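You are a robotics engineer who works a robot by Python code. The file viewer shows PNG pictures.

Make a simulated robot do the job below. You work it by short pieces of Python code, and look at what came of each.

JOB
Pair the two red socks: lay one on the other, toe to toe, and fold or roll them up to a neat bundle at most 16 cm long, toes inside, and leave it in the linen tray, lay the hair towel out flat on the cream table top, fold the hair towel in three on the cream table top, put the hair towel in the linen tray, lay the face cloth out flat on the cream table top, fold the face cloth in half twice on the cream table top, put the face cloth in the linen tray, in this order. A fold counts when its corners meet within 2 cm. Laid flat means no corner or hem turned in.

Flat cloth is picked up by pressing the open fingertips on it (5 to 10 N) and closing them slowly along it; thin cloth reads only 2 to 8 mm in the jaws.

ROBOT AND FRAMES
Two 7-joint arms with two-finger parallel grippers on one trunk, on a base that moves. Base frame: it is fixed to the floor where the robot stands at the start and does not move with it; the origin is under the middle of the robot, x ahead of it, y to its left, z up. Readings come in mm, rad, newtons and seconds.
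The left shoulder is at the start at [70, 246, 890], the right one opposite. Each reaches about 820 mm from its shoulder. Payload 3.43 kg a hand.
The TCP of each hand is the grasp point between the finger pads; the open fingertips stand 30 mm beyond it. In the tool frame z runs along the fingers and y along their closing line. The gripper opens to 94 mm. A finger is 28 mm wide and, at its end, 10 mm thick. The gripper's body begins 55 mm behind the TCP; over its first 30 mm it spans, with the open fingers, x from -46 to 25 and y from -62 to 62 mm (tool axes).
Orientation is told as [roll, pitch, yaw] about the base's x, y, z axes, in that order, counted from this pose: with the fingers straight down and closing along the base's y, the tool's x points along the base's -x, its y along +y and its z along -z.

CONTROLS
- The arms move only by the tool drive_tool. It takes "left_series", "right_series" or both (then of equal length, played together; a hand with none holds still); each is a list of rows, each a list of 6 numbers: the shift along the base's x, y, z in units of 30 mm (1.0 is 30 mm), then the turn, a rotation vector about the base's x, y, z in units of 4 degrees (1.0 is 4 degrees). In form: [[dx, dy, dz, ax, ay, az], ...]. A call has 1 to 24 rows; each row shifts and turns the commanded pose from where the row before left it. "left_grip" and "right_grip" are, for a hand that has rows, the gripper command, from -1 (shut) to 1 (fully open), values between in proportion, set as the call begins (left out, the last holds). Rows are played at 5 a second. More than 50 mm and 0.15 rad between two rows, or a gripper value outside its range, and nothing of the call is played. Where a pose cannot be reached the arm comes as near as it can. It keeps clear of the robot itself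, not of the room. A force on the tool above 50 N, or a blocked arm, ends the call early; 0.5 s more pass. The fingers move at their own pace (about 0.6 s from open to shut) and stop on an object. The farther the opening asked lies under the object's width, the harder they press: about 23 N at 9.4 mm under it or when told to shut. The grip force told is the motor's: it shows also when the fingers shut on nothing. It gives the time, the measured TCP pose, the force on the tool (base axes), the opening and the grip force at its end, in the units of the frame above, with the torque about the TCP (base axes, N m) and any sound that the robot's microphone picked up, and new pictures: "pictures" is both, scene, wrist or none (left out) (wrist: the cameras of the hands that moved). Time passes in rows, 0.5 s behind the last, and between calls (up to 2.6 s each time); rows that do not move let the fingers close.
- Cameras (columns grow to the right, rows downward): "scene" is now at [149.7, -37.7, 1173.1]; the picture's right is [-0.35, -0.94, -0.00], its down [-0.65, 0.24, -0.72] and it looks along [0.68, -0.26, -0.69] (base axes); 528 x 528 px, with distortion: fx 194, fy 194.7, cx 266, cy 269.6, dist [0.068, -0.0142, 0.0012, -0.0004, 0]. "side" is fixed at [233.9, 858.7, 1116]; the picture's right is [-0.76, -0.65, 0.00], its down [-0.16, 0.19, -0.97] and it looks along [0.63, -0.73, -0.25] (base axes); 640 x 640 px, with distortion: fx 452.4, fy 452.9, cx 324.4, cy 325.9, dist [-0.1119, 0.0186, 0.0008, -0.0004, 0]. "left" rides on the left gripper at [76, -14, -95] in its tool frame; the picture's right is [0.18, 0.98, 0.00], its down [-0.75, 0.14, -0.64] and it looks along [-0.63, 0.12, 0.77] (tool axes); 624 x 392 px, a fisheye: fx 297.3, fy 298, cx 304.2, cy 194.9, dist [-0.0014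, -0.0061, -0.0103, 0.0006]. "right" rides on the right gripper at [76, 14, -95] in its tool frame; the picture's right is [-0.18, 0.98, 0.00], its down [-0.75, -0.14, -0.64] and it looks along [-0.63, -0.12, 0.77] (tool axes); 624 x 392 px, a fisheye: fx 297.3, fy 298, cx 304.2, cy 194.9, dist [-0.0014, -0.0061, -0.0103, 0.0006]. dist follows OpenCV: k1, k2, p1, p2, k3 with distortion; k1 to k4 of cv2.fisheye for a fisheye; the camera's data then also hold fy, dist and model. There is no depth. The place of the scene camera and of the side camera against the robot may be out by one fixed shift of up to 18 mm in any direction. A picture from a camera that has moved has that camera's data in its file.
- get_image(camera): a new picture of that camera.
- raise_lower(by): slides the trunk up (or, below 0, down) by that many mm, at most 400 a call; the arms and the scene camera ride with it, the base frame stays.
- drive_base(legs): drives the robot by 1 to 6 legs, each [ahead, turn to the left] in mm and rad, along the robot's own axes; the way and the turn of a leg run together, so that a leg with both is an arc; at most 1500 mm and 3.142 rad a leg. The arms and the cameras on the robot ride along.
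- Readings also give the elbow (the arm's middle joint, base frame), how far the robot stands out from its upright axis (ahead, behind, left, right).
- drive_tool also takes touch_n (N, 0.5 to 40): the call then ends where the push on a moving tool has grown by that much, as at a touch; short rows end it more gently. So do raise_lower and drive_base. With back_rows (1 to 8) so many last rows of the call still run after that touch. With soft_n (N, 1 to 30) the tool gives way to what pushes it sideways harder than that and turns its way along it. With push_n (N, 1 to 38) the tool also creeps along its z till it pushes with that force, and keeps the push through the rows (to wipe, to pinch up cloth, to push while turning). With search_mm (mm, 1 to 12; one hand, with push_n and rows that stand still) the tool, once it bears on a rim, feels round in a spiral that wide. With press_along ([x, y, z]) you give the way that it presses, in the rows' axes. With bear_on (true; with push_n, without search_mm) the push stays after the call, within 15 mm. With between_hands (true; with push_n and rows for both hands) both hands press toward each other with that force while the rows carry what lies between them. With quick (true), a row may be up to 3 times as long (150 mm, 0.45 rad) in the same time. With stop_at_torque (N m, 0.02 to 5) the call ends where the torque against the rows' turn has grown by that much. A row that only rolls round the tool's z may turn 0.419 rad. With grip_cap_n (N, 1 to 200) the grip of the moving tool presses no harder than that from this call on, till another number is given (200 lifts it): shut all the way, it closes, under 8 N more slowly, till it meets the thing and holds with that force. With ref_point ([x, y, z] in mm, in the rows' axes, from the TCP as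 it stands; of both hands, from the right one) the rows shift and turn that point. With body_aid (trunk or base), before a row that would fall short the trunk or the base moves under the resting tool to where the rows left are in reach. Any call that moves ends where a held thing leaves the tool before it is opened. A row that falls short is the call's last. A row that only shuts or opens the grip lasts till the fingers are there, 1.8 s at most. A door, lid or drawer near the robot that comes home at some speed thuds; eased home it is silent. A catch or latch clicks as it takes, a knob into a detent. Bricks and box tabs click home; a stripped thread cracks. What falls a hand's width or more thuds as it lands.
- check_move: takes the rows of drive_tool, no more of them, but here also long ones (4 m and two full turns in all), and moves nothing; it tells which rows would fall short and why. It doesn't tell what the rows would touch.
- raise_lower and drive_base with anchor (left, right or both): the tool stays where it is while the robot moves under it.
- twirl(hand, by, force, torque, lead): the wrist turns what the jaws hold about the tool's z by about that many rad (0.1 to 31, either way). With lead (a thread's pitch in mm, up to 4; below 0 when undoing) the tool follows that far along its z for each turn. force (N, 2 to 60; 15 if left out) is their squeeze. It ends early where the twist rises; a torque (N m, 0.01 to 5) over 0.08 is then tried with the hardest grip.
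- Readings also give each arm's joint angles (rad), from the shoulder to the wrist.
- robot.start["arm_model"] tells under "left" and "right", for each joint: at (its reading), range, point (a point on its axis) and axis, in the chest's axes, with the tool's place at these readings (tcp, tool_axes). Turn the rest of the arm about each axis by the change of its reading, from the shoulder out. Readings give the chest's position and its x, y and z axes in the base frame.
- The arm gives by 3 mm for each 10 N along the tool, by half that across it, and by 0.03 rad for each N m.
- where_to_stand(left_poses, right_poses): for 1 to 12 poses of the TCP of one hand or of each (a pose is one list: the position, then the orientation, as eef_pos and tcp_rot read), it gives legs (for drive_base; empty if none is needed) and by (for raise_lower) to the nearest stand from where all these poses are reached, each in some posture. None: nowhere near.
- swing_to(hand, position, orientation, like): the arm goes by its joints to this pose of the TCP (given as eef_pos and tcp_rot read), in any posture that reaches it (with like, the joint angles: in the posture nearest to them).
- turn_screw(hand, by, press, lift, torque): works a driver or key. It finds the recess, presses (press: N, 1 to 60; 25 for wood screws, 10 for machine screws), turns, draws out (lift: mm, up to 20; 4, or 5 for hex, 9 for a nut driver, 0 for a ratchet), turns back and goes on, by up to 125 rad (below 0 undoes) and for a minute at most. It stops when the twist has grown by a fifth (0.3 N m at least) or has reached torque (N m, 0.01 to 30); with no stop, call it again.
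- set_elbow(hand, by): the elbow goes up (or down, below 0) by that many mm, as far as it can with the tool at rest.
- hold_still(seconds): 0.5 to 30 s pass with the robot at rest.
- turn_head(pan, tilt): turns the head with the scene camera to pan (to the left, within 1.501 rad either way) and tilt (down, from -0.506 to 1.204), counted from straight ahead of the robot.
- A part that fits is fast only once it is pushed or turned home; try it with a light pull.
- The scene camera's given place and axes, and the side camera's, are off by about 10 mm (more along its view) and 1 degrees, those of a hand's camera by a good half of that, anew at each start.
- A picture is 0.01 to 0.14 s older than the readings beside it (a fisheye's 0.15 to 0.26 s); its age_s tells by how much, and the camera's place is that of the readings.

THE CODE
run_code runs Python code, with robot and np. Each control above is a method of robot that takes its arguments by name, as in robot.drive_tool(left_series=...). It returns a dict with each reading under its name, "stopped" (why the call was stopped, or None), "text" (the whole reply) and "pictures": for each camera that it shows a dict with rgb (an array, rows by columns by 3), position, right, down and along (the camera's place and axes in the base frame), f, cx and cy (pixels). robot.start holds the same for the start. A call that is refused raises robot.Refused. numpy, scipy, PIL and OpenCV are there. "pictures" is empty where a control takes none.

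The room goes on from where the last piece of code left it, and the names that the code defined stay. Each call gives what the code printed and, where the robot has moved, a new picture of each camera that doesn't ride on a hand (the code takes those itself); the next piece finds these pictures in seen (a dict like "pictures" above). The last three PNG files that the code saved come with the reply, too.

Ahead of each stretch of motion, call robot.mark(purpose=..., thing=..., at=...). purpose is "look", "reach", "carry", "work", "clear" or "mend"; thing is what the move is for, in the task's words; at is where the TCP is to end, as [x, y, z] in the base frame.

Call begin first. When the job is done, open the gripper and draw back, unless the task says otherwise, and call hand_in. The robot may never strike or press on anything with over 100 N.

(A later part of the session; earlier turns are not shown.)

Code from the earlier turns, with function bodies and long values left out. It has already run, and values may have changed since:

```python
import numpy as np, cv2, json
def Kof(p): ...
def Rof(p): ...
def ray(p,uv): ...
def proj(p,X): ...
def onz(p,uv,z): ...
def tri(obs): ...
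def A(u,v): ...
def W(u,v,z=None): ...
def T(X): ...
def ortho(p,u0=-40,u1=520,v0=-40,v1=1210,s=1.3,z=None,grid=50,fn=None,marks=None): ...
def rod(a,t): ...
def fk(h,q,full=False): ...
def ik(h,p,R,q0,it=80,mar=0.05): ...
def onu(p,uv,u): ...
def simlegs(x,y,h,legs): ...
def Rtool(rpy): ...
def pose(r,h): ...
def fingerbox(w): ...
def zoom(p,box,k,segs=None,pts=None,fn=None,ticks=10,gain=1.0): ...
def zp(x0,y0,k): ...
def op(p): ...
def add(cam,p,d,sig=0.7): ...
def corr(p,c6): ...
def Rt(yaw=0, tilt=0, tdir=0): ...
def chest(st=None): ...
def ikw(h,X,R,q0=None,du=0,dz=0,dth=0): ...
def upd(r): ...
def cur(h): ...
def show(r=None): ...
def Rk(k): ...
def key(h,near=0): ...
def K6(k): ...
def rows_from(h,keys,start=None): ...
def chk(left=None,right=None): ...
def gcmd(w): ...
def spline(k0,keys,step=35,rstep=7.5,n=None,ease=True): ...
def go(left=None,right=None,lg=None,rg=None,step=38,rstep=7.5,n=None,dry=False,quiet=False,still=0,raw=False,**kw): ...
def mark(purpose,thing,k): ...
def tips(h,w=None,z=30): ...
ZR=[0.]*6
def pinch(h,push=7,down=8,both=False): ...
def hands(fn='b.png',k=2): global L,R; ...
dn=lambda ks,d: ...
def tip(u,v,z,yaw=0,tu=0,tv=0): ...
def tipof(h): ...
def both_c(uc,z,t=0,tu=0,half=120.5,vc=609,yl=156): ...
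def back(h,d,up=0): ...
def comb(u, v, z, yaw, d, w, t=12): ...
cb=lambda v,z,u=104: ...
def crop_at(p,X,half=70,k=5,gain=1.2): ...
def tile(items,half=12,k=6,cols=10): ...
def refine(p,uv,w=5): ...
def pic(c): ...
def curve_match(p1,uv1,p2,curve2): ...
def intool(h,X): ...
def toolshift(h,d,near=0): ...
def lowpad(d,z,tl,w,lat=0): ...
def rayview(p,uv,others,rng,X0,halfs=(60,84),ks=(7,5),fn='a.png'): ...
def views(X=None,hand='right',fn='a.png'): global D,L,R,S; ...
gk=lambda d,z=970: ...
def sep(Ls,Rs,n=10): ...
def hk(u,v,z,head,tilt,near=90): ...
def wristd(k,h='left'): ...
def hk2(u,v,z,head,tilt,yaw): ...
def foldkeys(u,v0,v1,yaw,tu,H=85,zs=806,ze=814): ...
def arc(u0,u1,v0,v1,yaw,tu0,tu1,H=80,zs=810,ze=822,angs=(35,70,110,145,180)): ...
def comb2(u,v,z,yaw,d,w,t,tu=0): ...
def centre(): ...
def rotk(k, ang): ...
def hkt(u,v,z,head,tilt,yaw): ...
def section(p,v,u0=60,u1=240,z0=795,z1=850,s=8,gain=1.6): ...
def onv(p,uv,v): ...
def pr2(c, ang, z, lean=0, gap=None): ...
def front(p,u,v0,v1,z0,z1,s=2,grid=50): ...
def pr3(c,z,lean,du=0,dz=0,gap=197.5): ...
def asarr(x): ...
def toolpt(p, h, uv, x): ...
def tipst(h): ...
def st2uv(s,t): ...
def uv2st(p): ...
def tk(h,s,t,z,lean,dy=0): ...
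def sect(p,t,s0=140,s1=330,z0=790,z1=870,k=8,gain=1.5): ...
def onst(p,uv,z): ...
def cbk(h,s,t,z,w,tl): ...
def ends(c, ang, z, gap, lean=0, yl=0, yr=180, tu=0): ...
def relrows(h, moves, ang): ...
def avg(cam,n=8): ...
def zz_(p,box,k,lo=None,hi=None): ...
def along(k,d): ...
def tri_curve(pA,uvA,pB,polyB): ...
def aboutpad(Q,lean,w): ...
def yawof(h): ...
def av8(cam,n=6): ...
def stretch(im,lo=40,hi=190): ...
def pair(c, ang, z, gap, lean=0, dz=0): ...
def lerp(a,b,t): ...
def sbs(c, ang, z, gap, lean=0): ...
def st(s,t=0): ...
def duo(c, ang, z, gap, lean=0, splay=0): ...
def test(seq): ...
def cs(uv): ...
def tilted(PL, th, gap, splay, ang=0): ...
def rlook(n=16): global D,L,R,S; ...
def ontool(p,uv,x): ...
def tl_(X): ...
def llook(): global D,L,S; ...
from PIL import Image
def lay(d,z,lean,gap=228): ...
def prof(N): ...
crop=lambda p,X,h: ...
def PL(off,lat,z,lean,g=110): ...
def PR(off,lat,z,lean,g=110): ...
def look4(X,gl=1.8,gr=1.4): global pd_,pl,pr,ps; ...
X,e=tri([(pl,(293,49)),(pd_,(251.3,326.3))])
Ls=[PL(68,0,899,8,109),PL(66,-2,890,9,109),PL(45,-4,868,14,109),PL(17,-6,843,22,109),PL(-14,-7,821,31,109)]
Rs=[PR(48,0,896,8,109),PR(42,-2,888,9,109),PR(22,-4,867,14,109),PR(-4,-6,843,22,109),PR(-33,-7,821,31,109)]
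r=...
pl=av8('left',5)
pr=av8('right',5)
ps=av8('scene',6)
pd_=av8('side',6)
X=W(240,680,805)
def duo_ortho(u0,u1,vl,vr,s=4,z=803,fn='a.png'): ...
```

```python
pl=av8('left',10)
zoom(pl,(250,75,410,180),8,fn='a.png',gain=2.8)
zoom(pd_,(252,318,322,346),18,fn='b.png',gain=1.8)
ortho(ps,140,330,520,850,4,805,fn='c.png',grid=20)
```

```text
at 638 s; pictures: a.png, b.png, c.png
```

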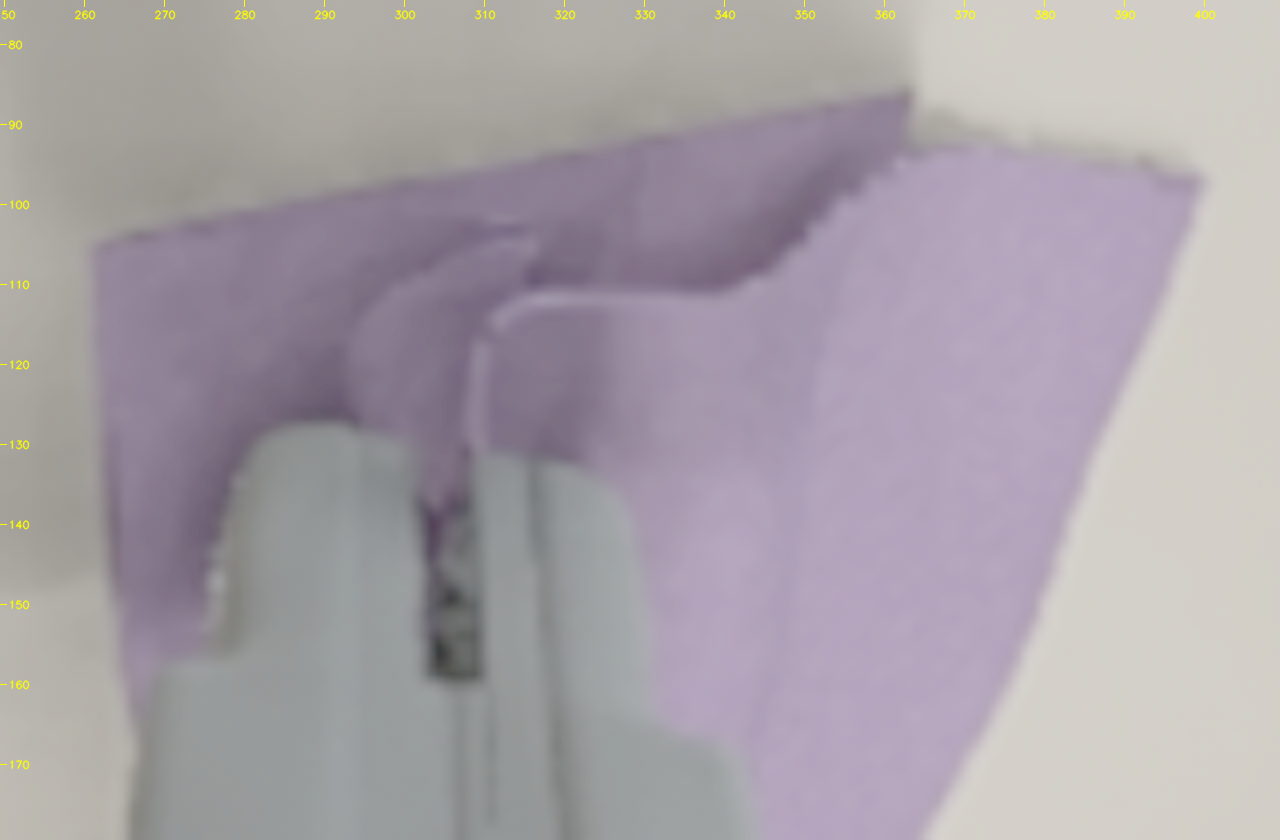

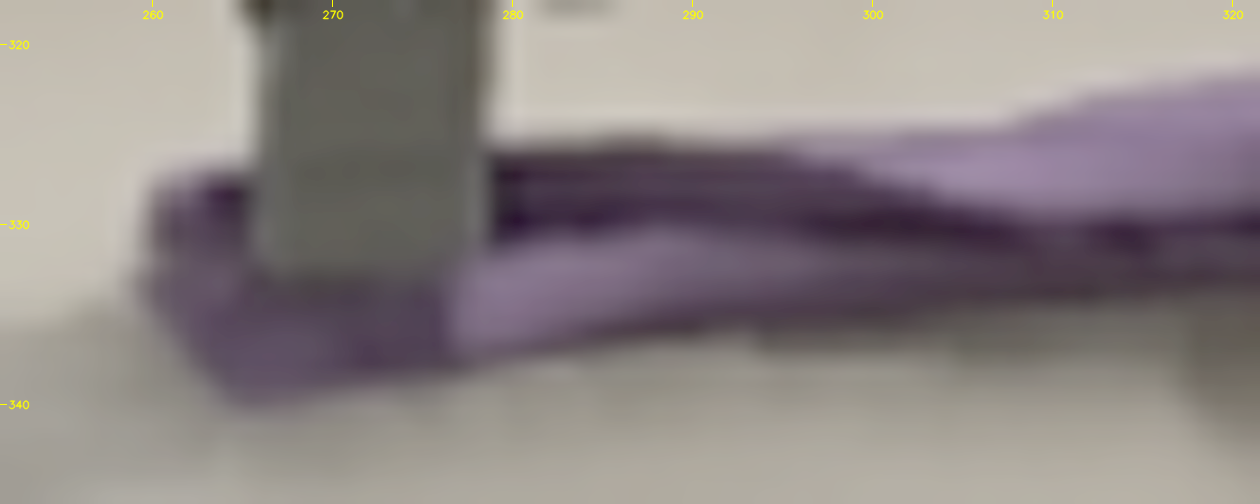

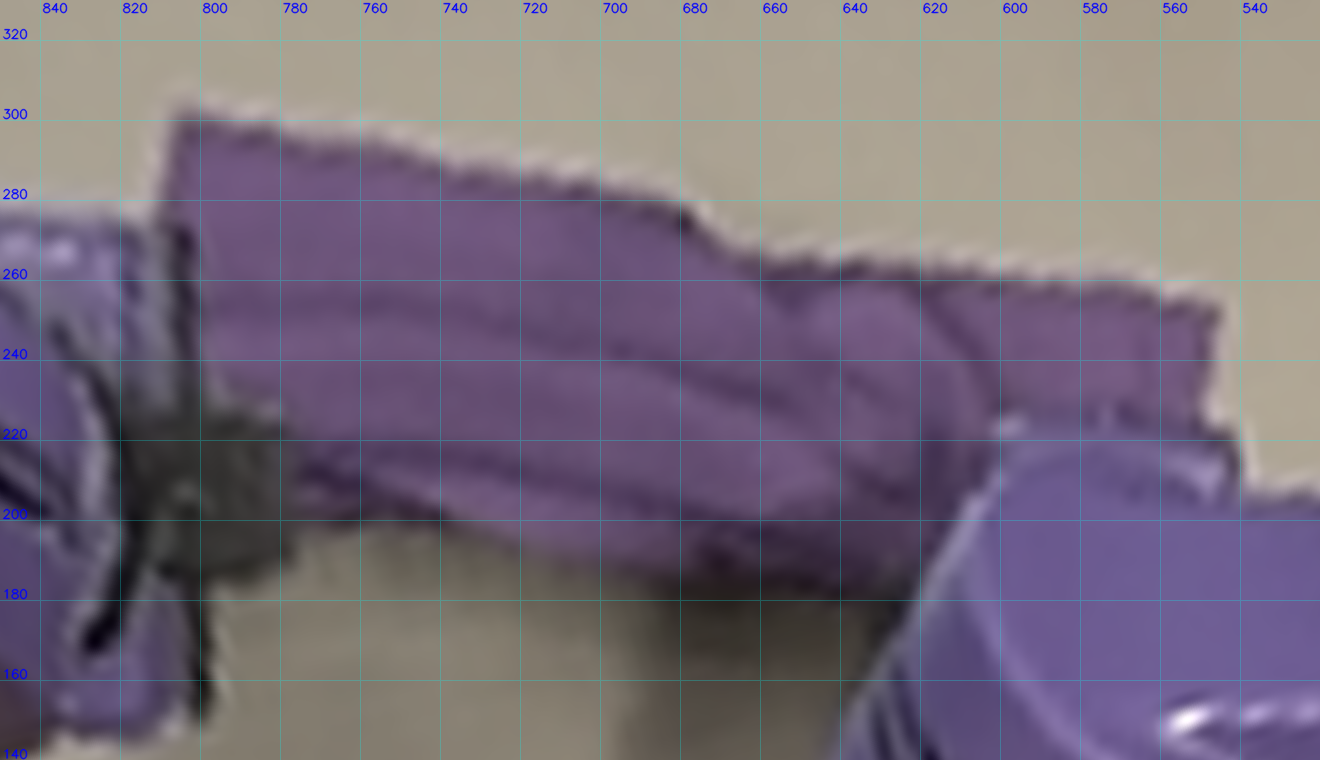

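```python
Ls=[PL(-49,-8,819,34,111)]
Rs=[PR(-39,-8,819,34,111)]
r=go(left=Ls,right=Rs,dry=True,step=8,rstep=6)
if 'every row' in r['text']:
    mark('work','face cloth',Ls[-1])
    r=go(left=Ls,right=Rs,step=8,rstep=6)
pl=av8('left',5);pr=av8('right',5);ps=av8('scene',6);pd_=av8('side',6)
def duo_ortho(u0,u1,vl,vr,s=4,z=803,fn='a.png',gl=1.5,gr=1.15):
    ortho(pl,u0,u1,vl[0],vl[1],s,z,fn=fn,grid=20);ia=Image.open(fn).convert('RGB').copy();ortho(pr,u0,u1,vr[0],vr[1],s,z,fn=fn,grid=20);ib=Image.open(fn).convert('RGB').copy()
    im=Image.new('RGB',(ia.width+ib.width,ia.height))
    im.paste(Image.fromarray(np.clip(np.array(ia)*gl,0,255).astype('uint8')),(0,0));im.paste(Image.fromarray(np.clip(np.array(ib)*gr,0,255).astype('uint8')),(ia.width,0));im.save(fn)
duo_ortho(110,310,(700,860),(510,670),4.5)
ortho(ps,120,310,520,850,4,805,fn='c.png',grid=20)
zoom(pd_,(250,305,380,350),10,fn='b.png',gain=1.7)
```

```text
6 rows: every row is in reach
L uvz [159.8 799.5 842.5] yaw,tilt,dir [-96.2  34.3  -6.2] w 2.1 gf 23.1 F [-0.8, -1.7, 0.4] q [ 1.43  0.81  1.05  2.04 -2.38 -1.04  0.18] elb [ -81. 1066. 1169.]
R uvz [147.  578.1 844.2] yaw,tilt,dir [84.4 34.  -5.8] w 2.5 gf 17.7 F [1.5, 1.5, 0.4] q [ 0.86  0.6   1.58  2.04 -0.36  1.96  2.69] elb [  44.  259. 1044.]
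stopped: None clock 639.8
left joints allow a turn about the tool's z of: [4.363, -3.665]
right joints allow a turn about the tool's z of: [1.222, -5.934]
at 640 s; pictures: scene, side, a.png, c.png, b.png
```

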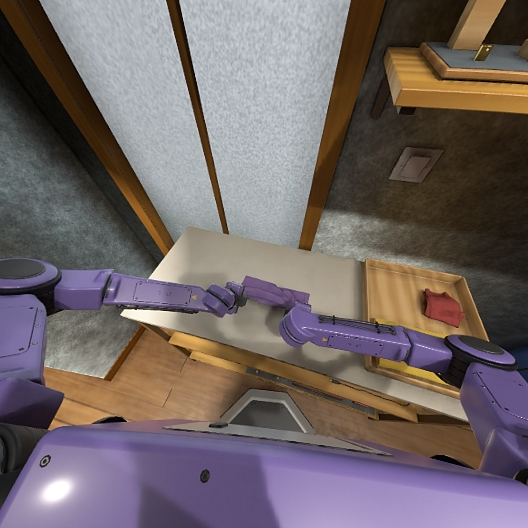

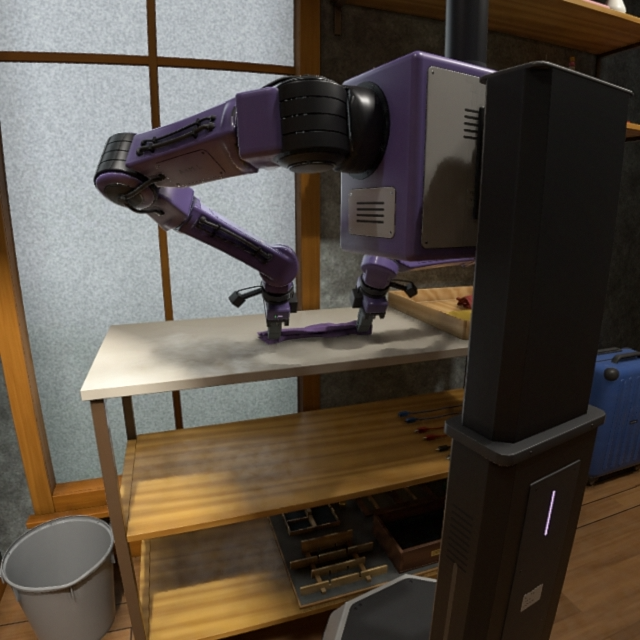

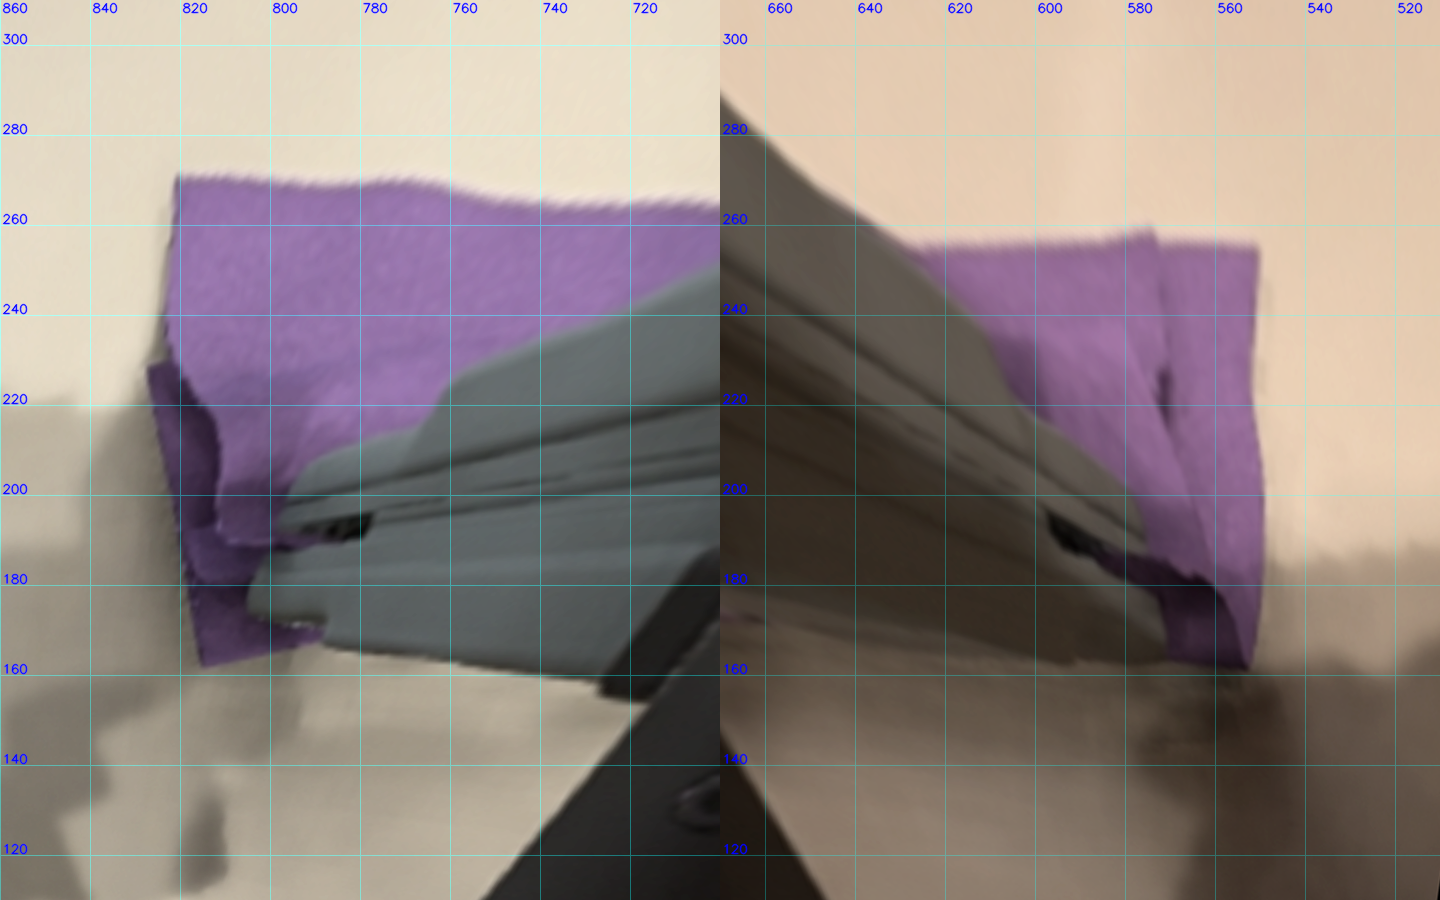

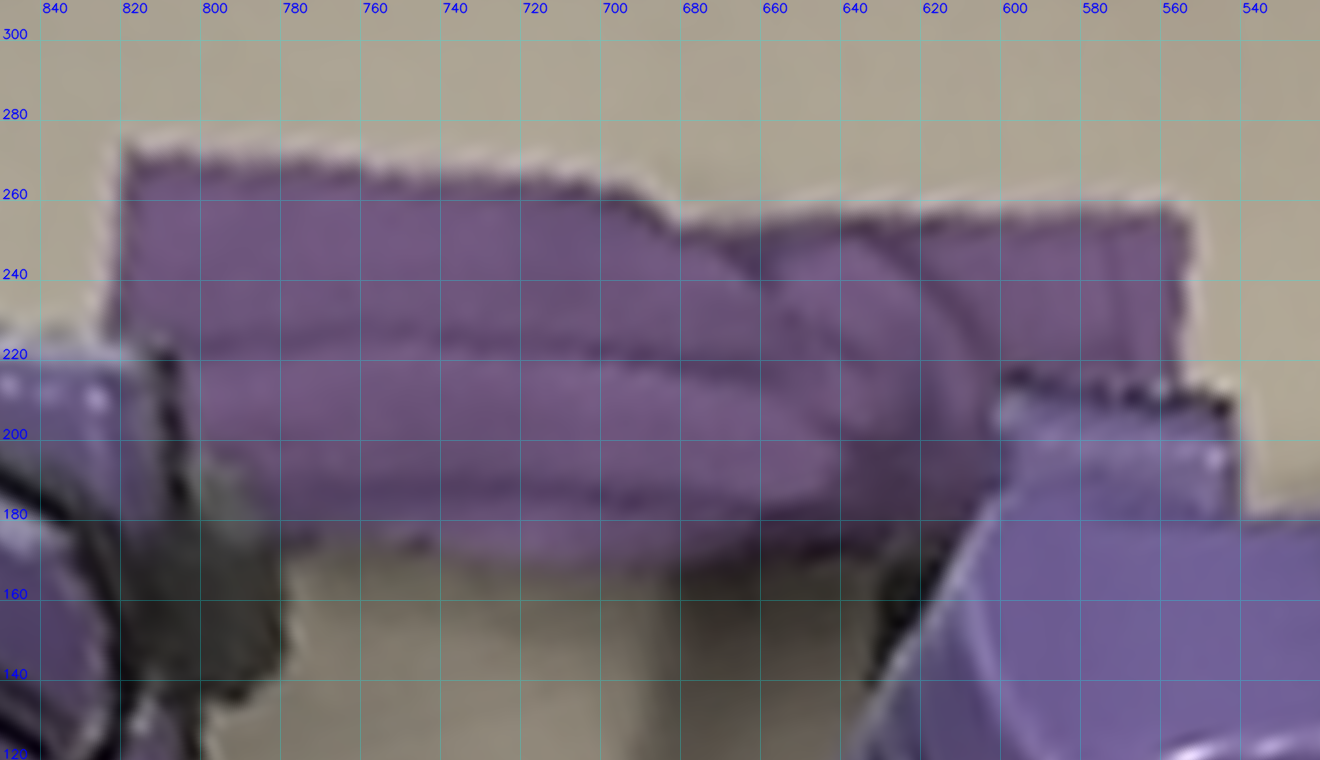

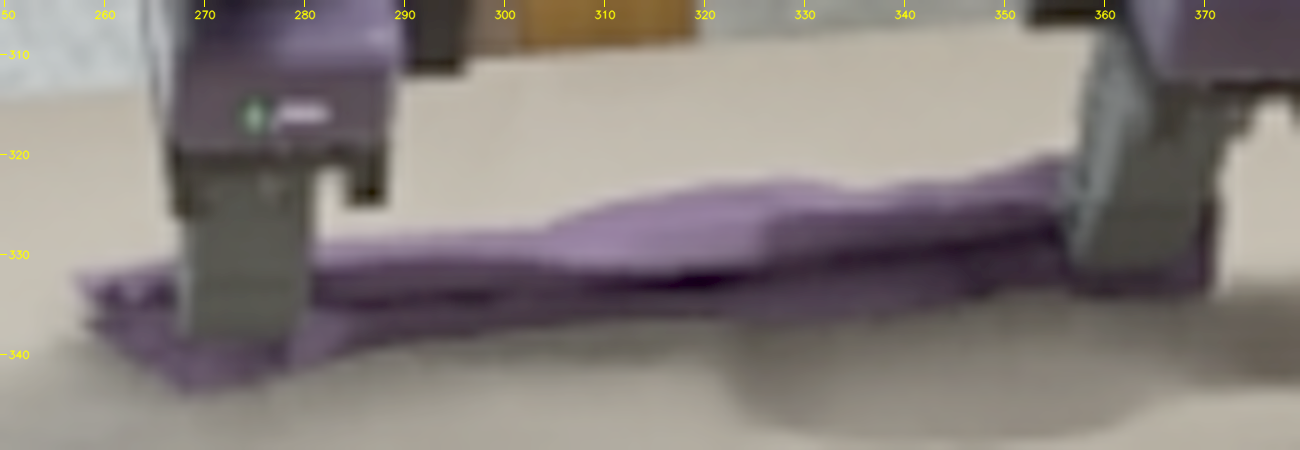

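```python
mark('mend','face cloth',key('left',-96))
r=upd(robot.drive_tool(left_series=[ZR]*3,right_series=[ZR]*3,left_grip=gcmd(9),right_grip=gcmd(9),grip_cap_n=200));show(r)
pl=av8('left',5);pr=av8('right',5);ps=av8('scene',6);pd_=av8('side',6)
def hz(bl=(235,70,420,215),br=(175,80,360,225),k=4.4,fn='a.png',gl=2.2,gr=1.6):
    zoom(pl,bl,k,fn=fn,gain=gl,ticks=20);ia=Image.open(fn).convert('RGB').copy();zoom(pr,br,k,fn=fn,gain=gr,ticks=20);ib=Image.open(fn).convert('RGB').copy()
    im=Image.new('RGB',(ia.width+ib.width,max(ia.height,ib.height)));im.paste(ia,(0,0));im.paste(ib,(ia.width,0));im.save(fn)
hz(k=4)
ortho(ps,120,310,520,850,4,805,fn='c.png',grid=20)
zoom(pd_,(250,305,380,350),10,fn='b.png',gain=1.7)
```

```text
L uvz [159.7 799.7 842.2] yaw,tilt,dir [-96.2  34.3  -6.2] w 12.2 gf 8.9 F [0.0, 0.6, -0.1] q [ 1.43  0.81  1.05  2.04 -2.38 -1.04  0.18] elb [ -80. 1070. 1168.]
R uvz [146.9 576.6 843.9] yaw,tilt,dir [84.4 34.  -5.8] w 8.2 gf 0.0 F [0.0, -0.3, 1.0] q [ 0.86  0.6   1.58  2.05 -0.36  1.96  2.69] elb [  46.  256. 1046.]
stopped: None clock 640.7
left joints allow a turn about the tool's z of: [4.363, -3.665]
right joints allow a turn about the tool's z of: [1.222, -5.934]
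at 641 s; pictures: scene, side, a.png, c.png, b.png
```

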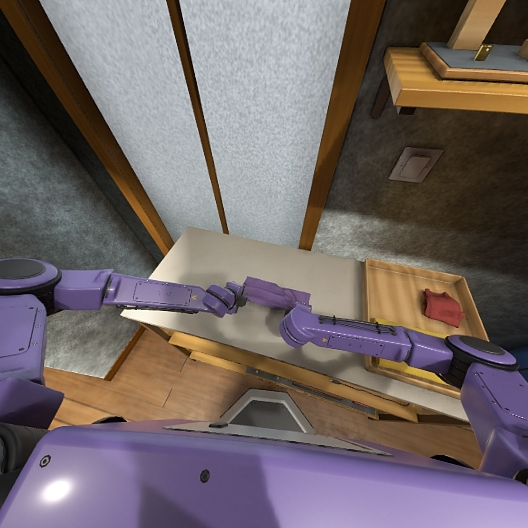

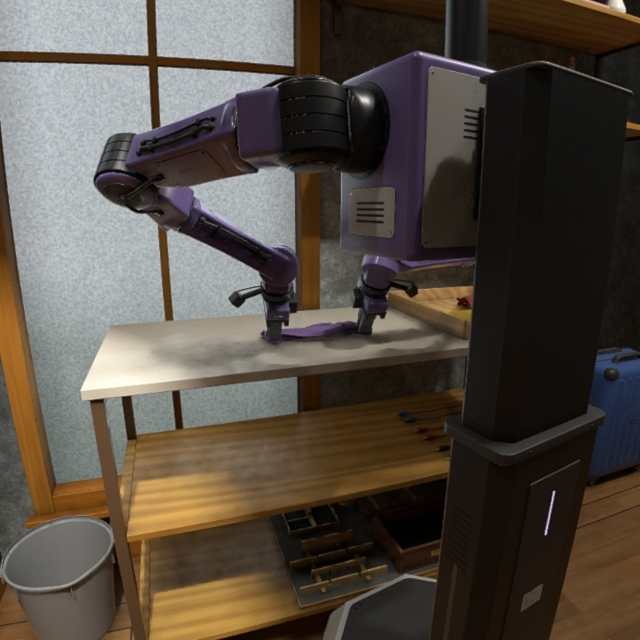

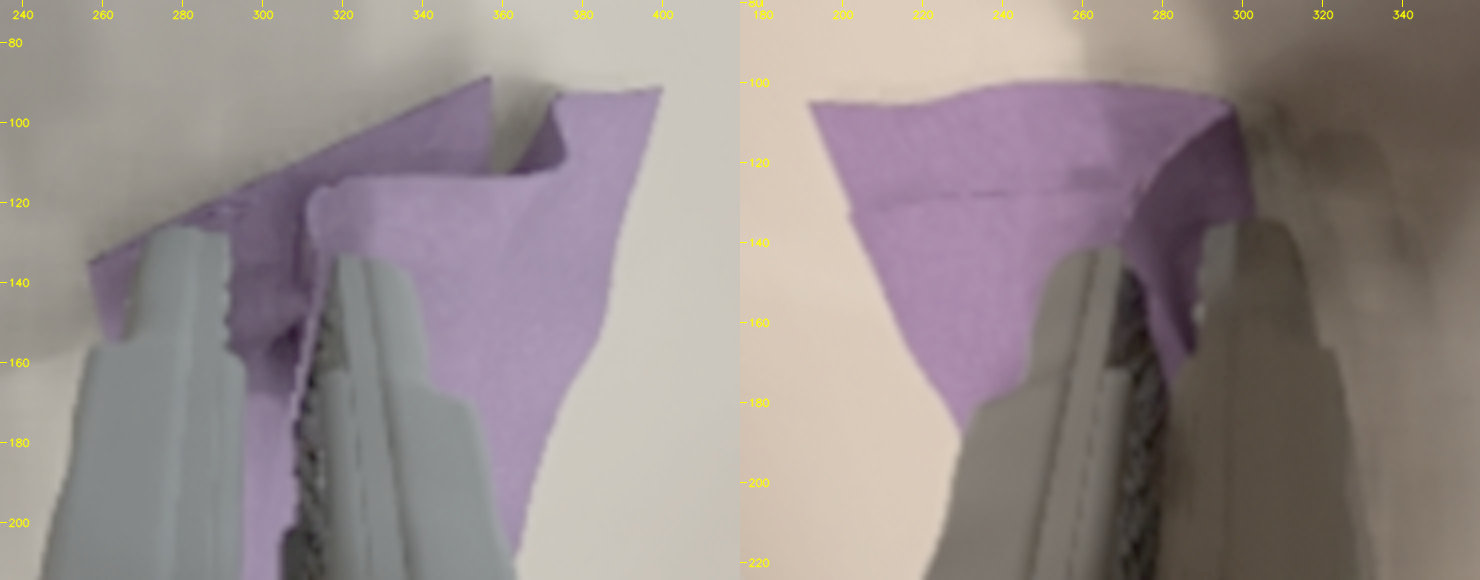

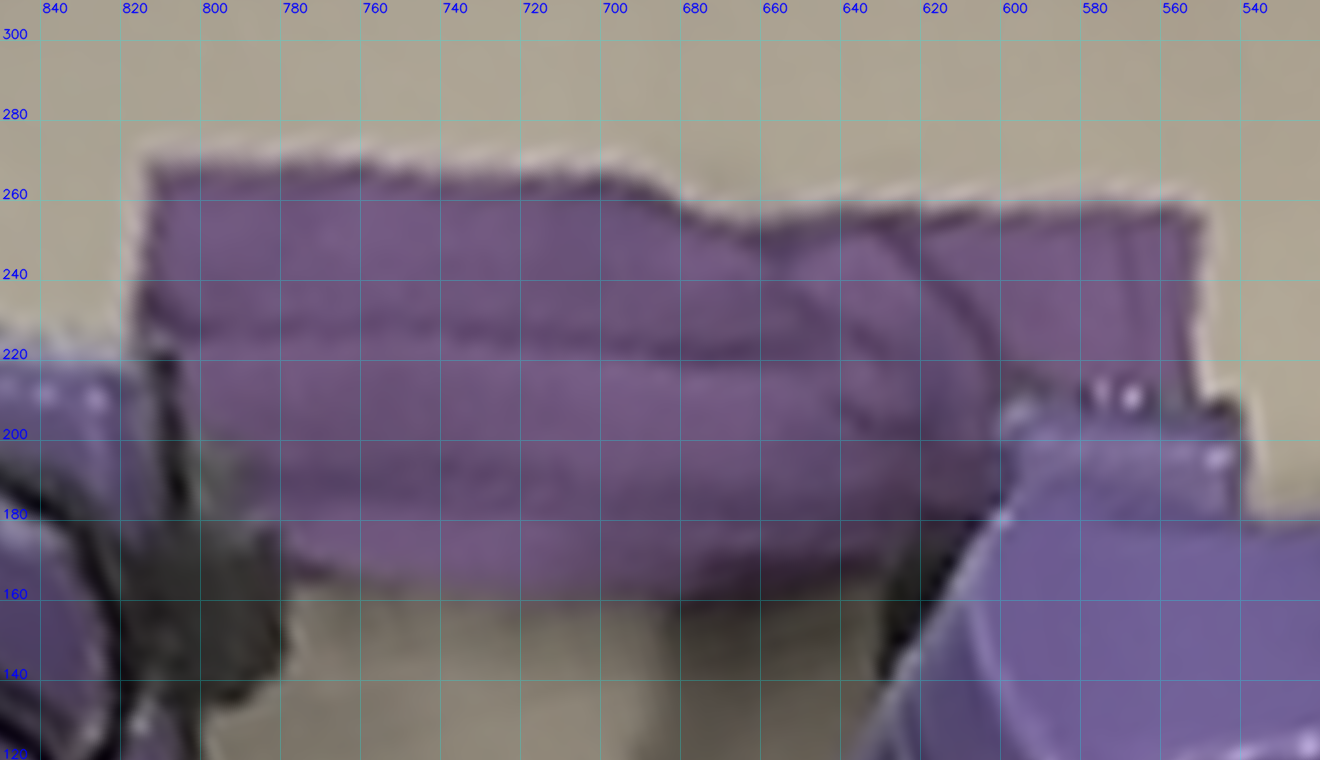

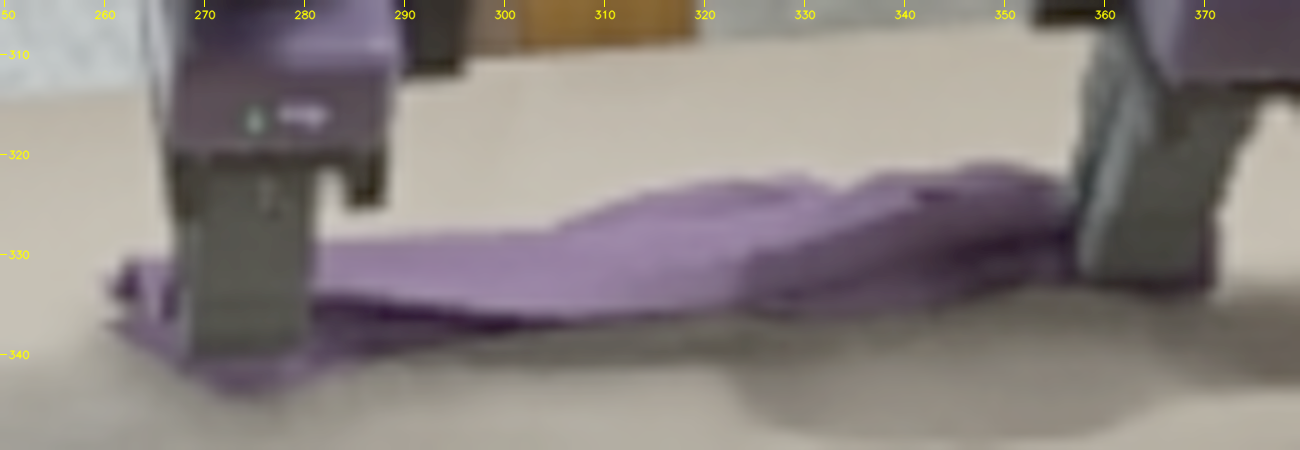

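```python
r=upd(robot.hold_still(seconds=1.0));show(r)
pl=av8('left',5);pr=av8('right',5);ps=av8('scene',6);pd_=av8('side',6)
zoom(pl,(240,70,420,260),6,fn='a.png',gain=2.4,ticks=20)
zoom(pr,(175,80,340,260),6,fn='c.png',gain=2.0,ticks=20)
zoom(pd_,(250,305,380,350),10,fn='b.png',gain=1.7)
```

```text
L uvz [159.8 799.6 842.3] yaw,tilt,dir [-96.2  34.3  -6.2] w 12.2 gf 8.9 F [0.1, -0.8, -0.1] q [ 1.43  0.81  1.05  2.04 -2.38 -1.04  0.18] elb [ -80. 1070. 1168.]
R uvz [146.9 576.6 843.9] yaw,tilt,dir [84.4 34.  -5.8] w 8.2 gf 0.0 F [-0.3, 0.5, 0.2] q [ 0.86  0.6   1.58  2.05 -0.36  1.96  2.69] elb [  46.  256. 1046.]
stopped: None clock 641.8
at 642 s; pictures: scene, side, a.png, c.png, b.png
```

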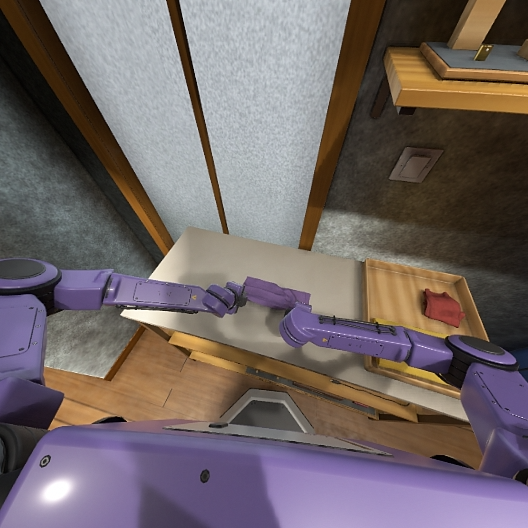

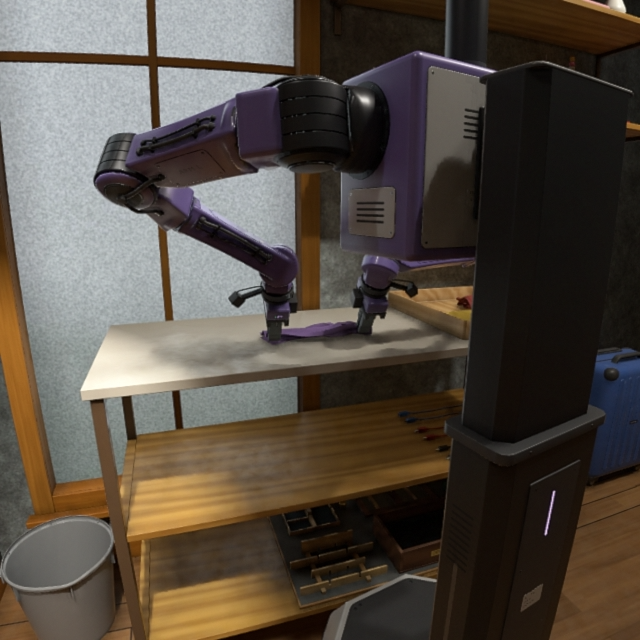

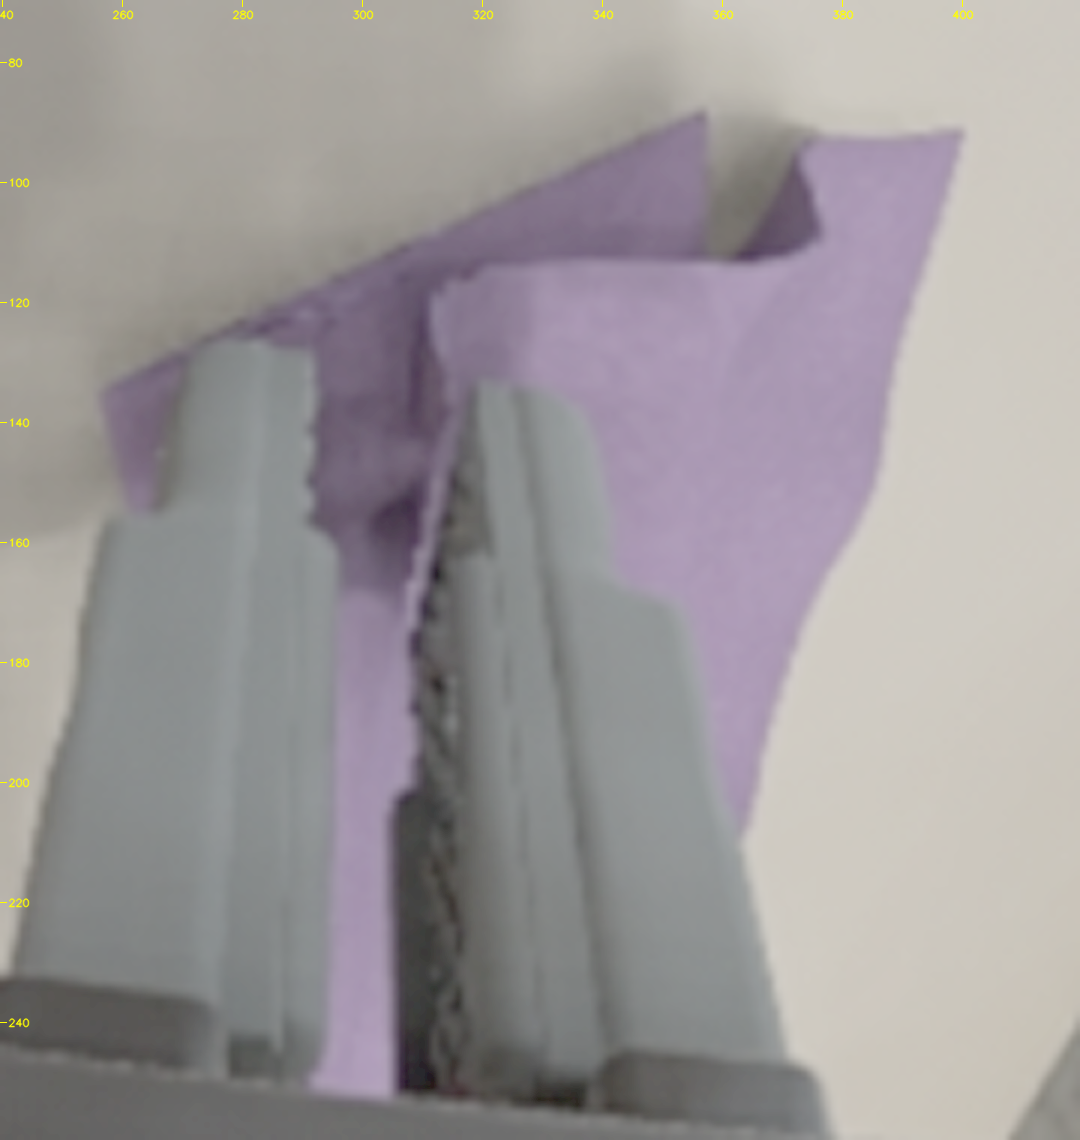

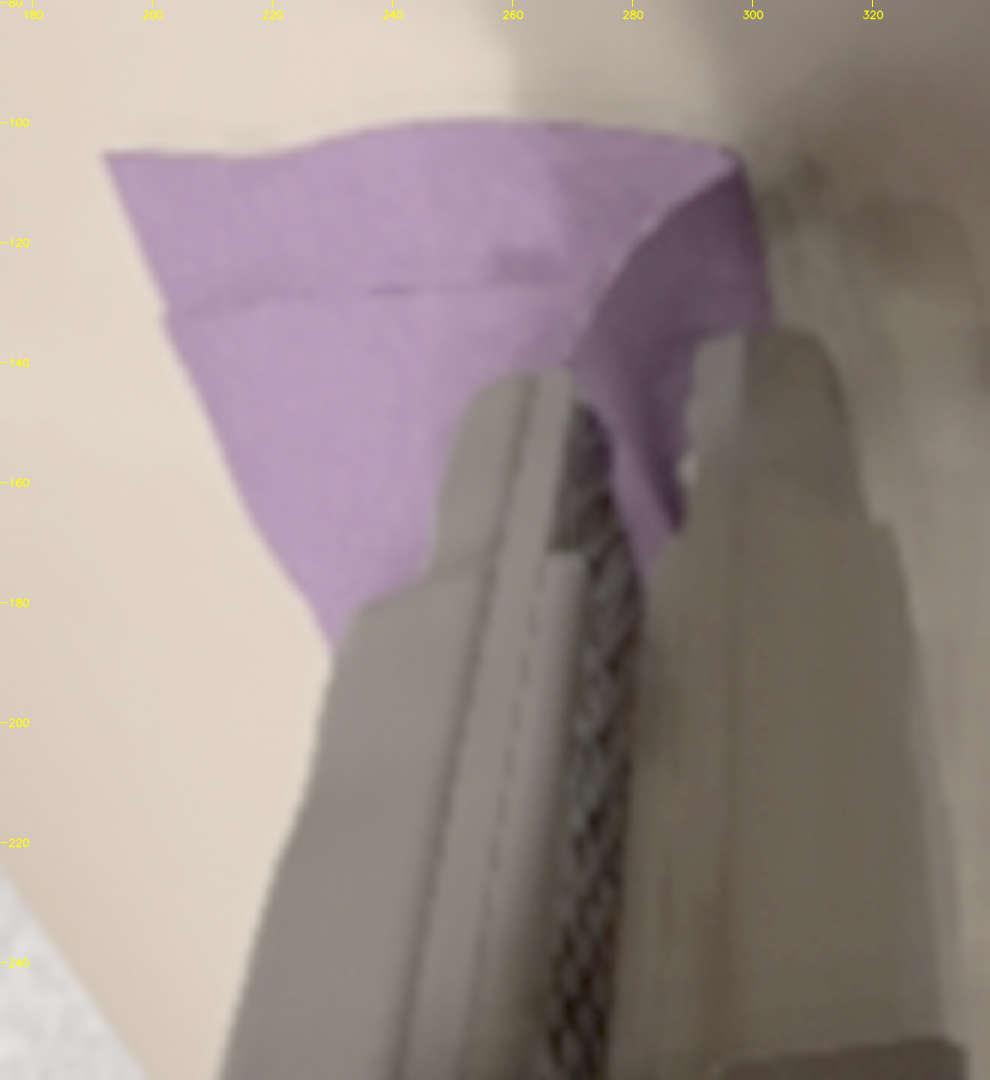

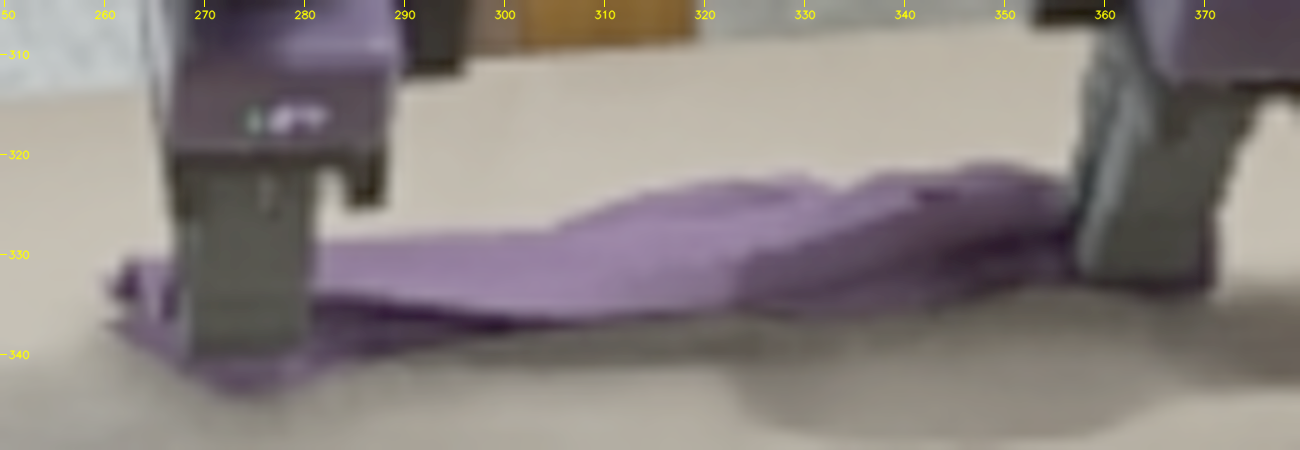

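```python
r=upd(robot.drive_tool(left_series=[ZR]*3,right_series=[ZR]*3,left_grip=gcmd(20),right_grip=-1,grip_cap_n=200));show(r)
pl=av8('left',5);pr=av8('right',5);ps=av8('scene',6);pd_=av8('side',6)
hz((235,70,420,260),(175,70,345,260),k=4.5)
ortho(ps,120,310,520,850,4,805,fn='c.png',grid=20)
zoom(pd_,(250,305,380,350),10,fn='b.png',gain=1.7)
```

```text
L uvz [159.9 799.7 842.1] yaw,tilt,dir [-96.2  34.3  -6.2] w 20.2 gf 0.0 F [-0.3, -0.2, -1.0] q [ 1.43  0.81  1.05  2.04 -2.38 -1.04  0.18] elb [ -79. 1068. 1170.]
R uvz [147.  576.7 843.8] yaw,tilt,dir [84.4 34.  -5.8] w 2.6 gf 13.2 F [0.1, -0.8, 0.3] q [ 0.86  0.6   1.58  2.05 -0.36  1.96  2.69] elb [  46.  256. 1046.]
stopped: None clock 642.8
left joints allow a turn about the tool's z of: [4.363, -3.665]
right joints allow a turn about the tool's z of: [1.222, -5.934]
at 643 s; pictures: scene, side, a.png, c.png, b.png
```

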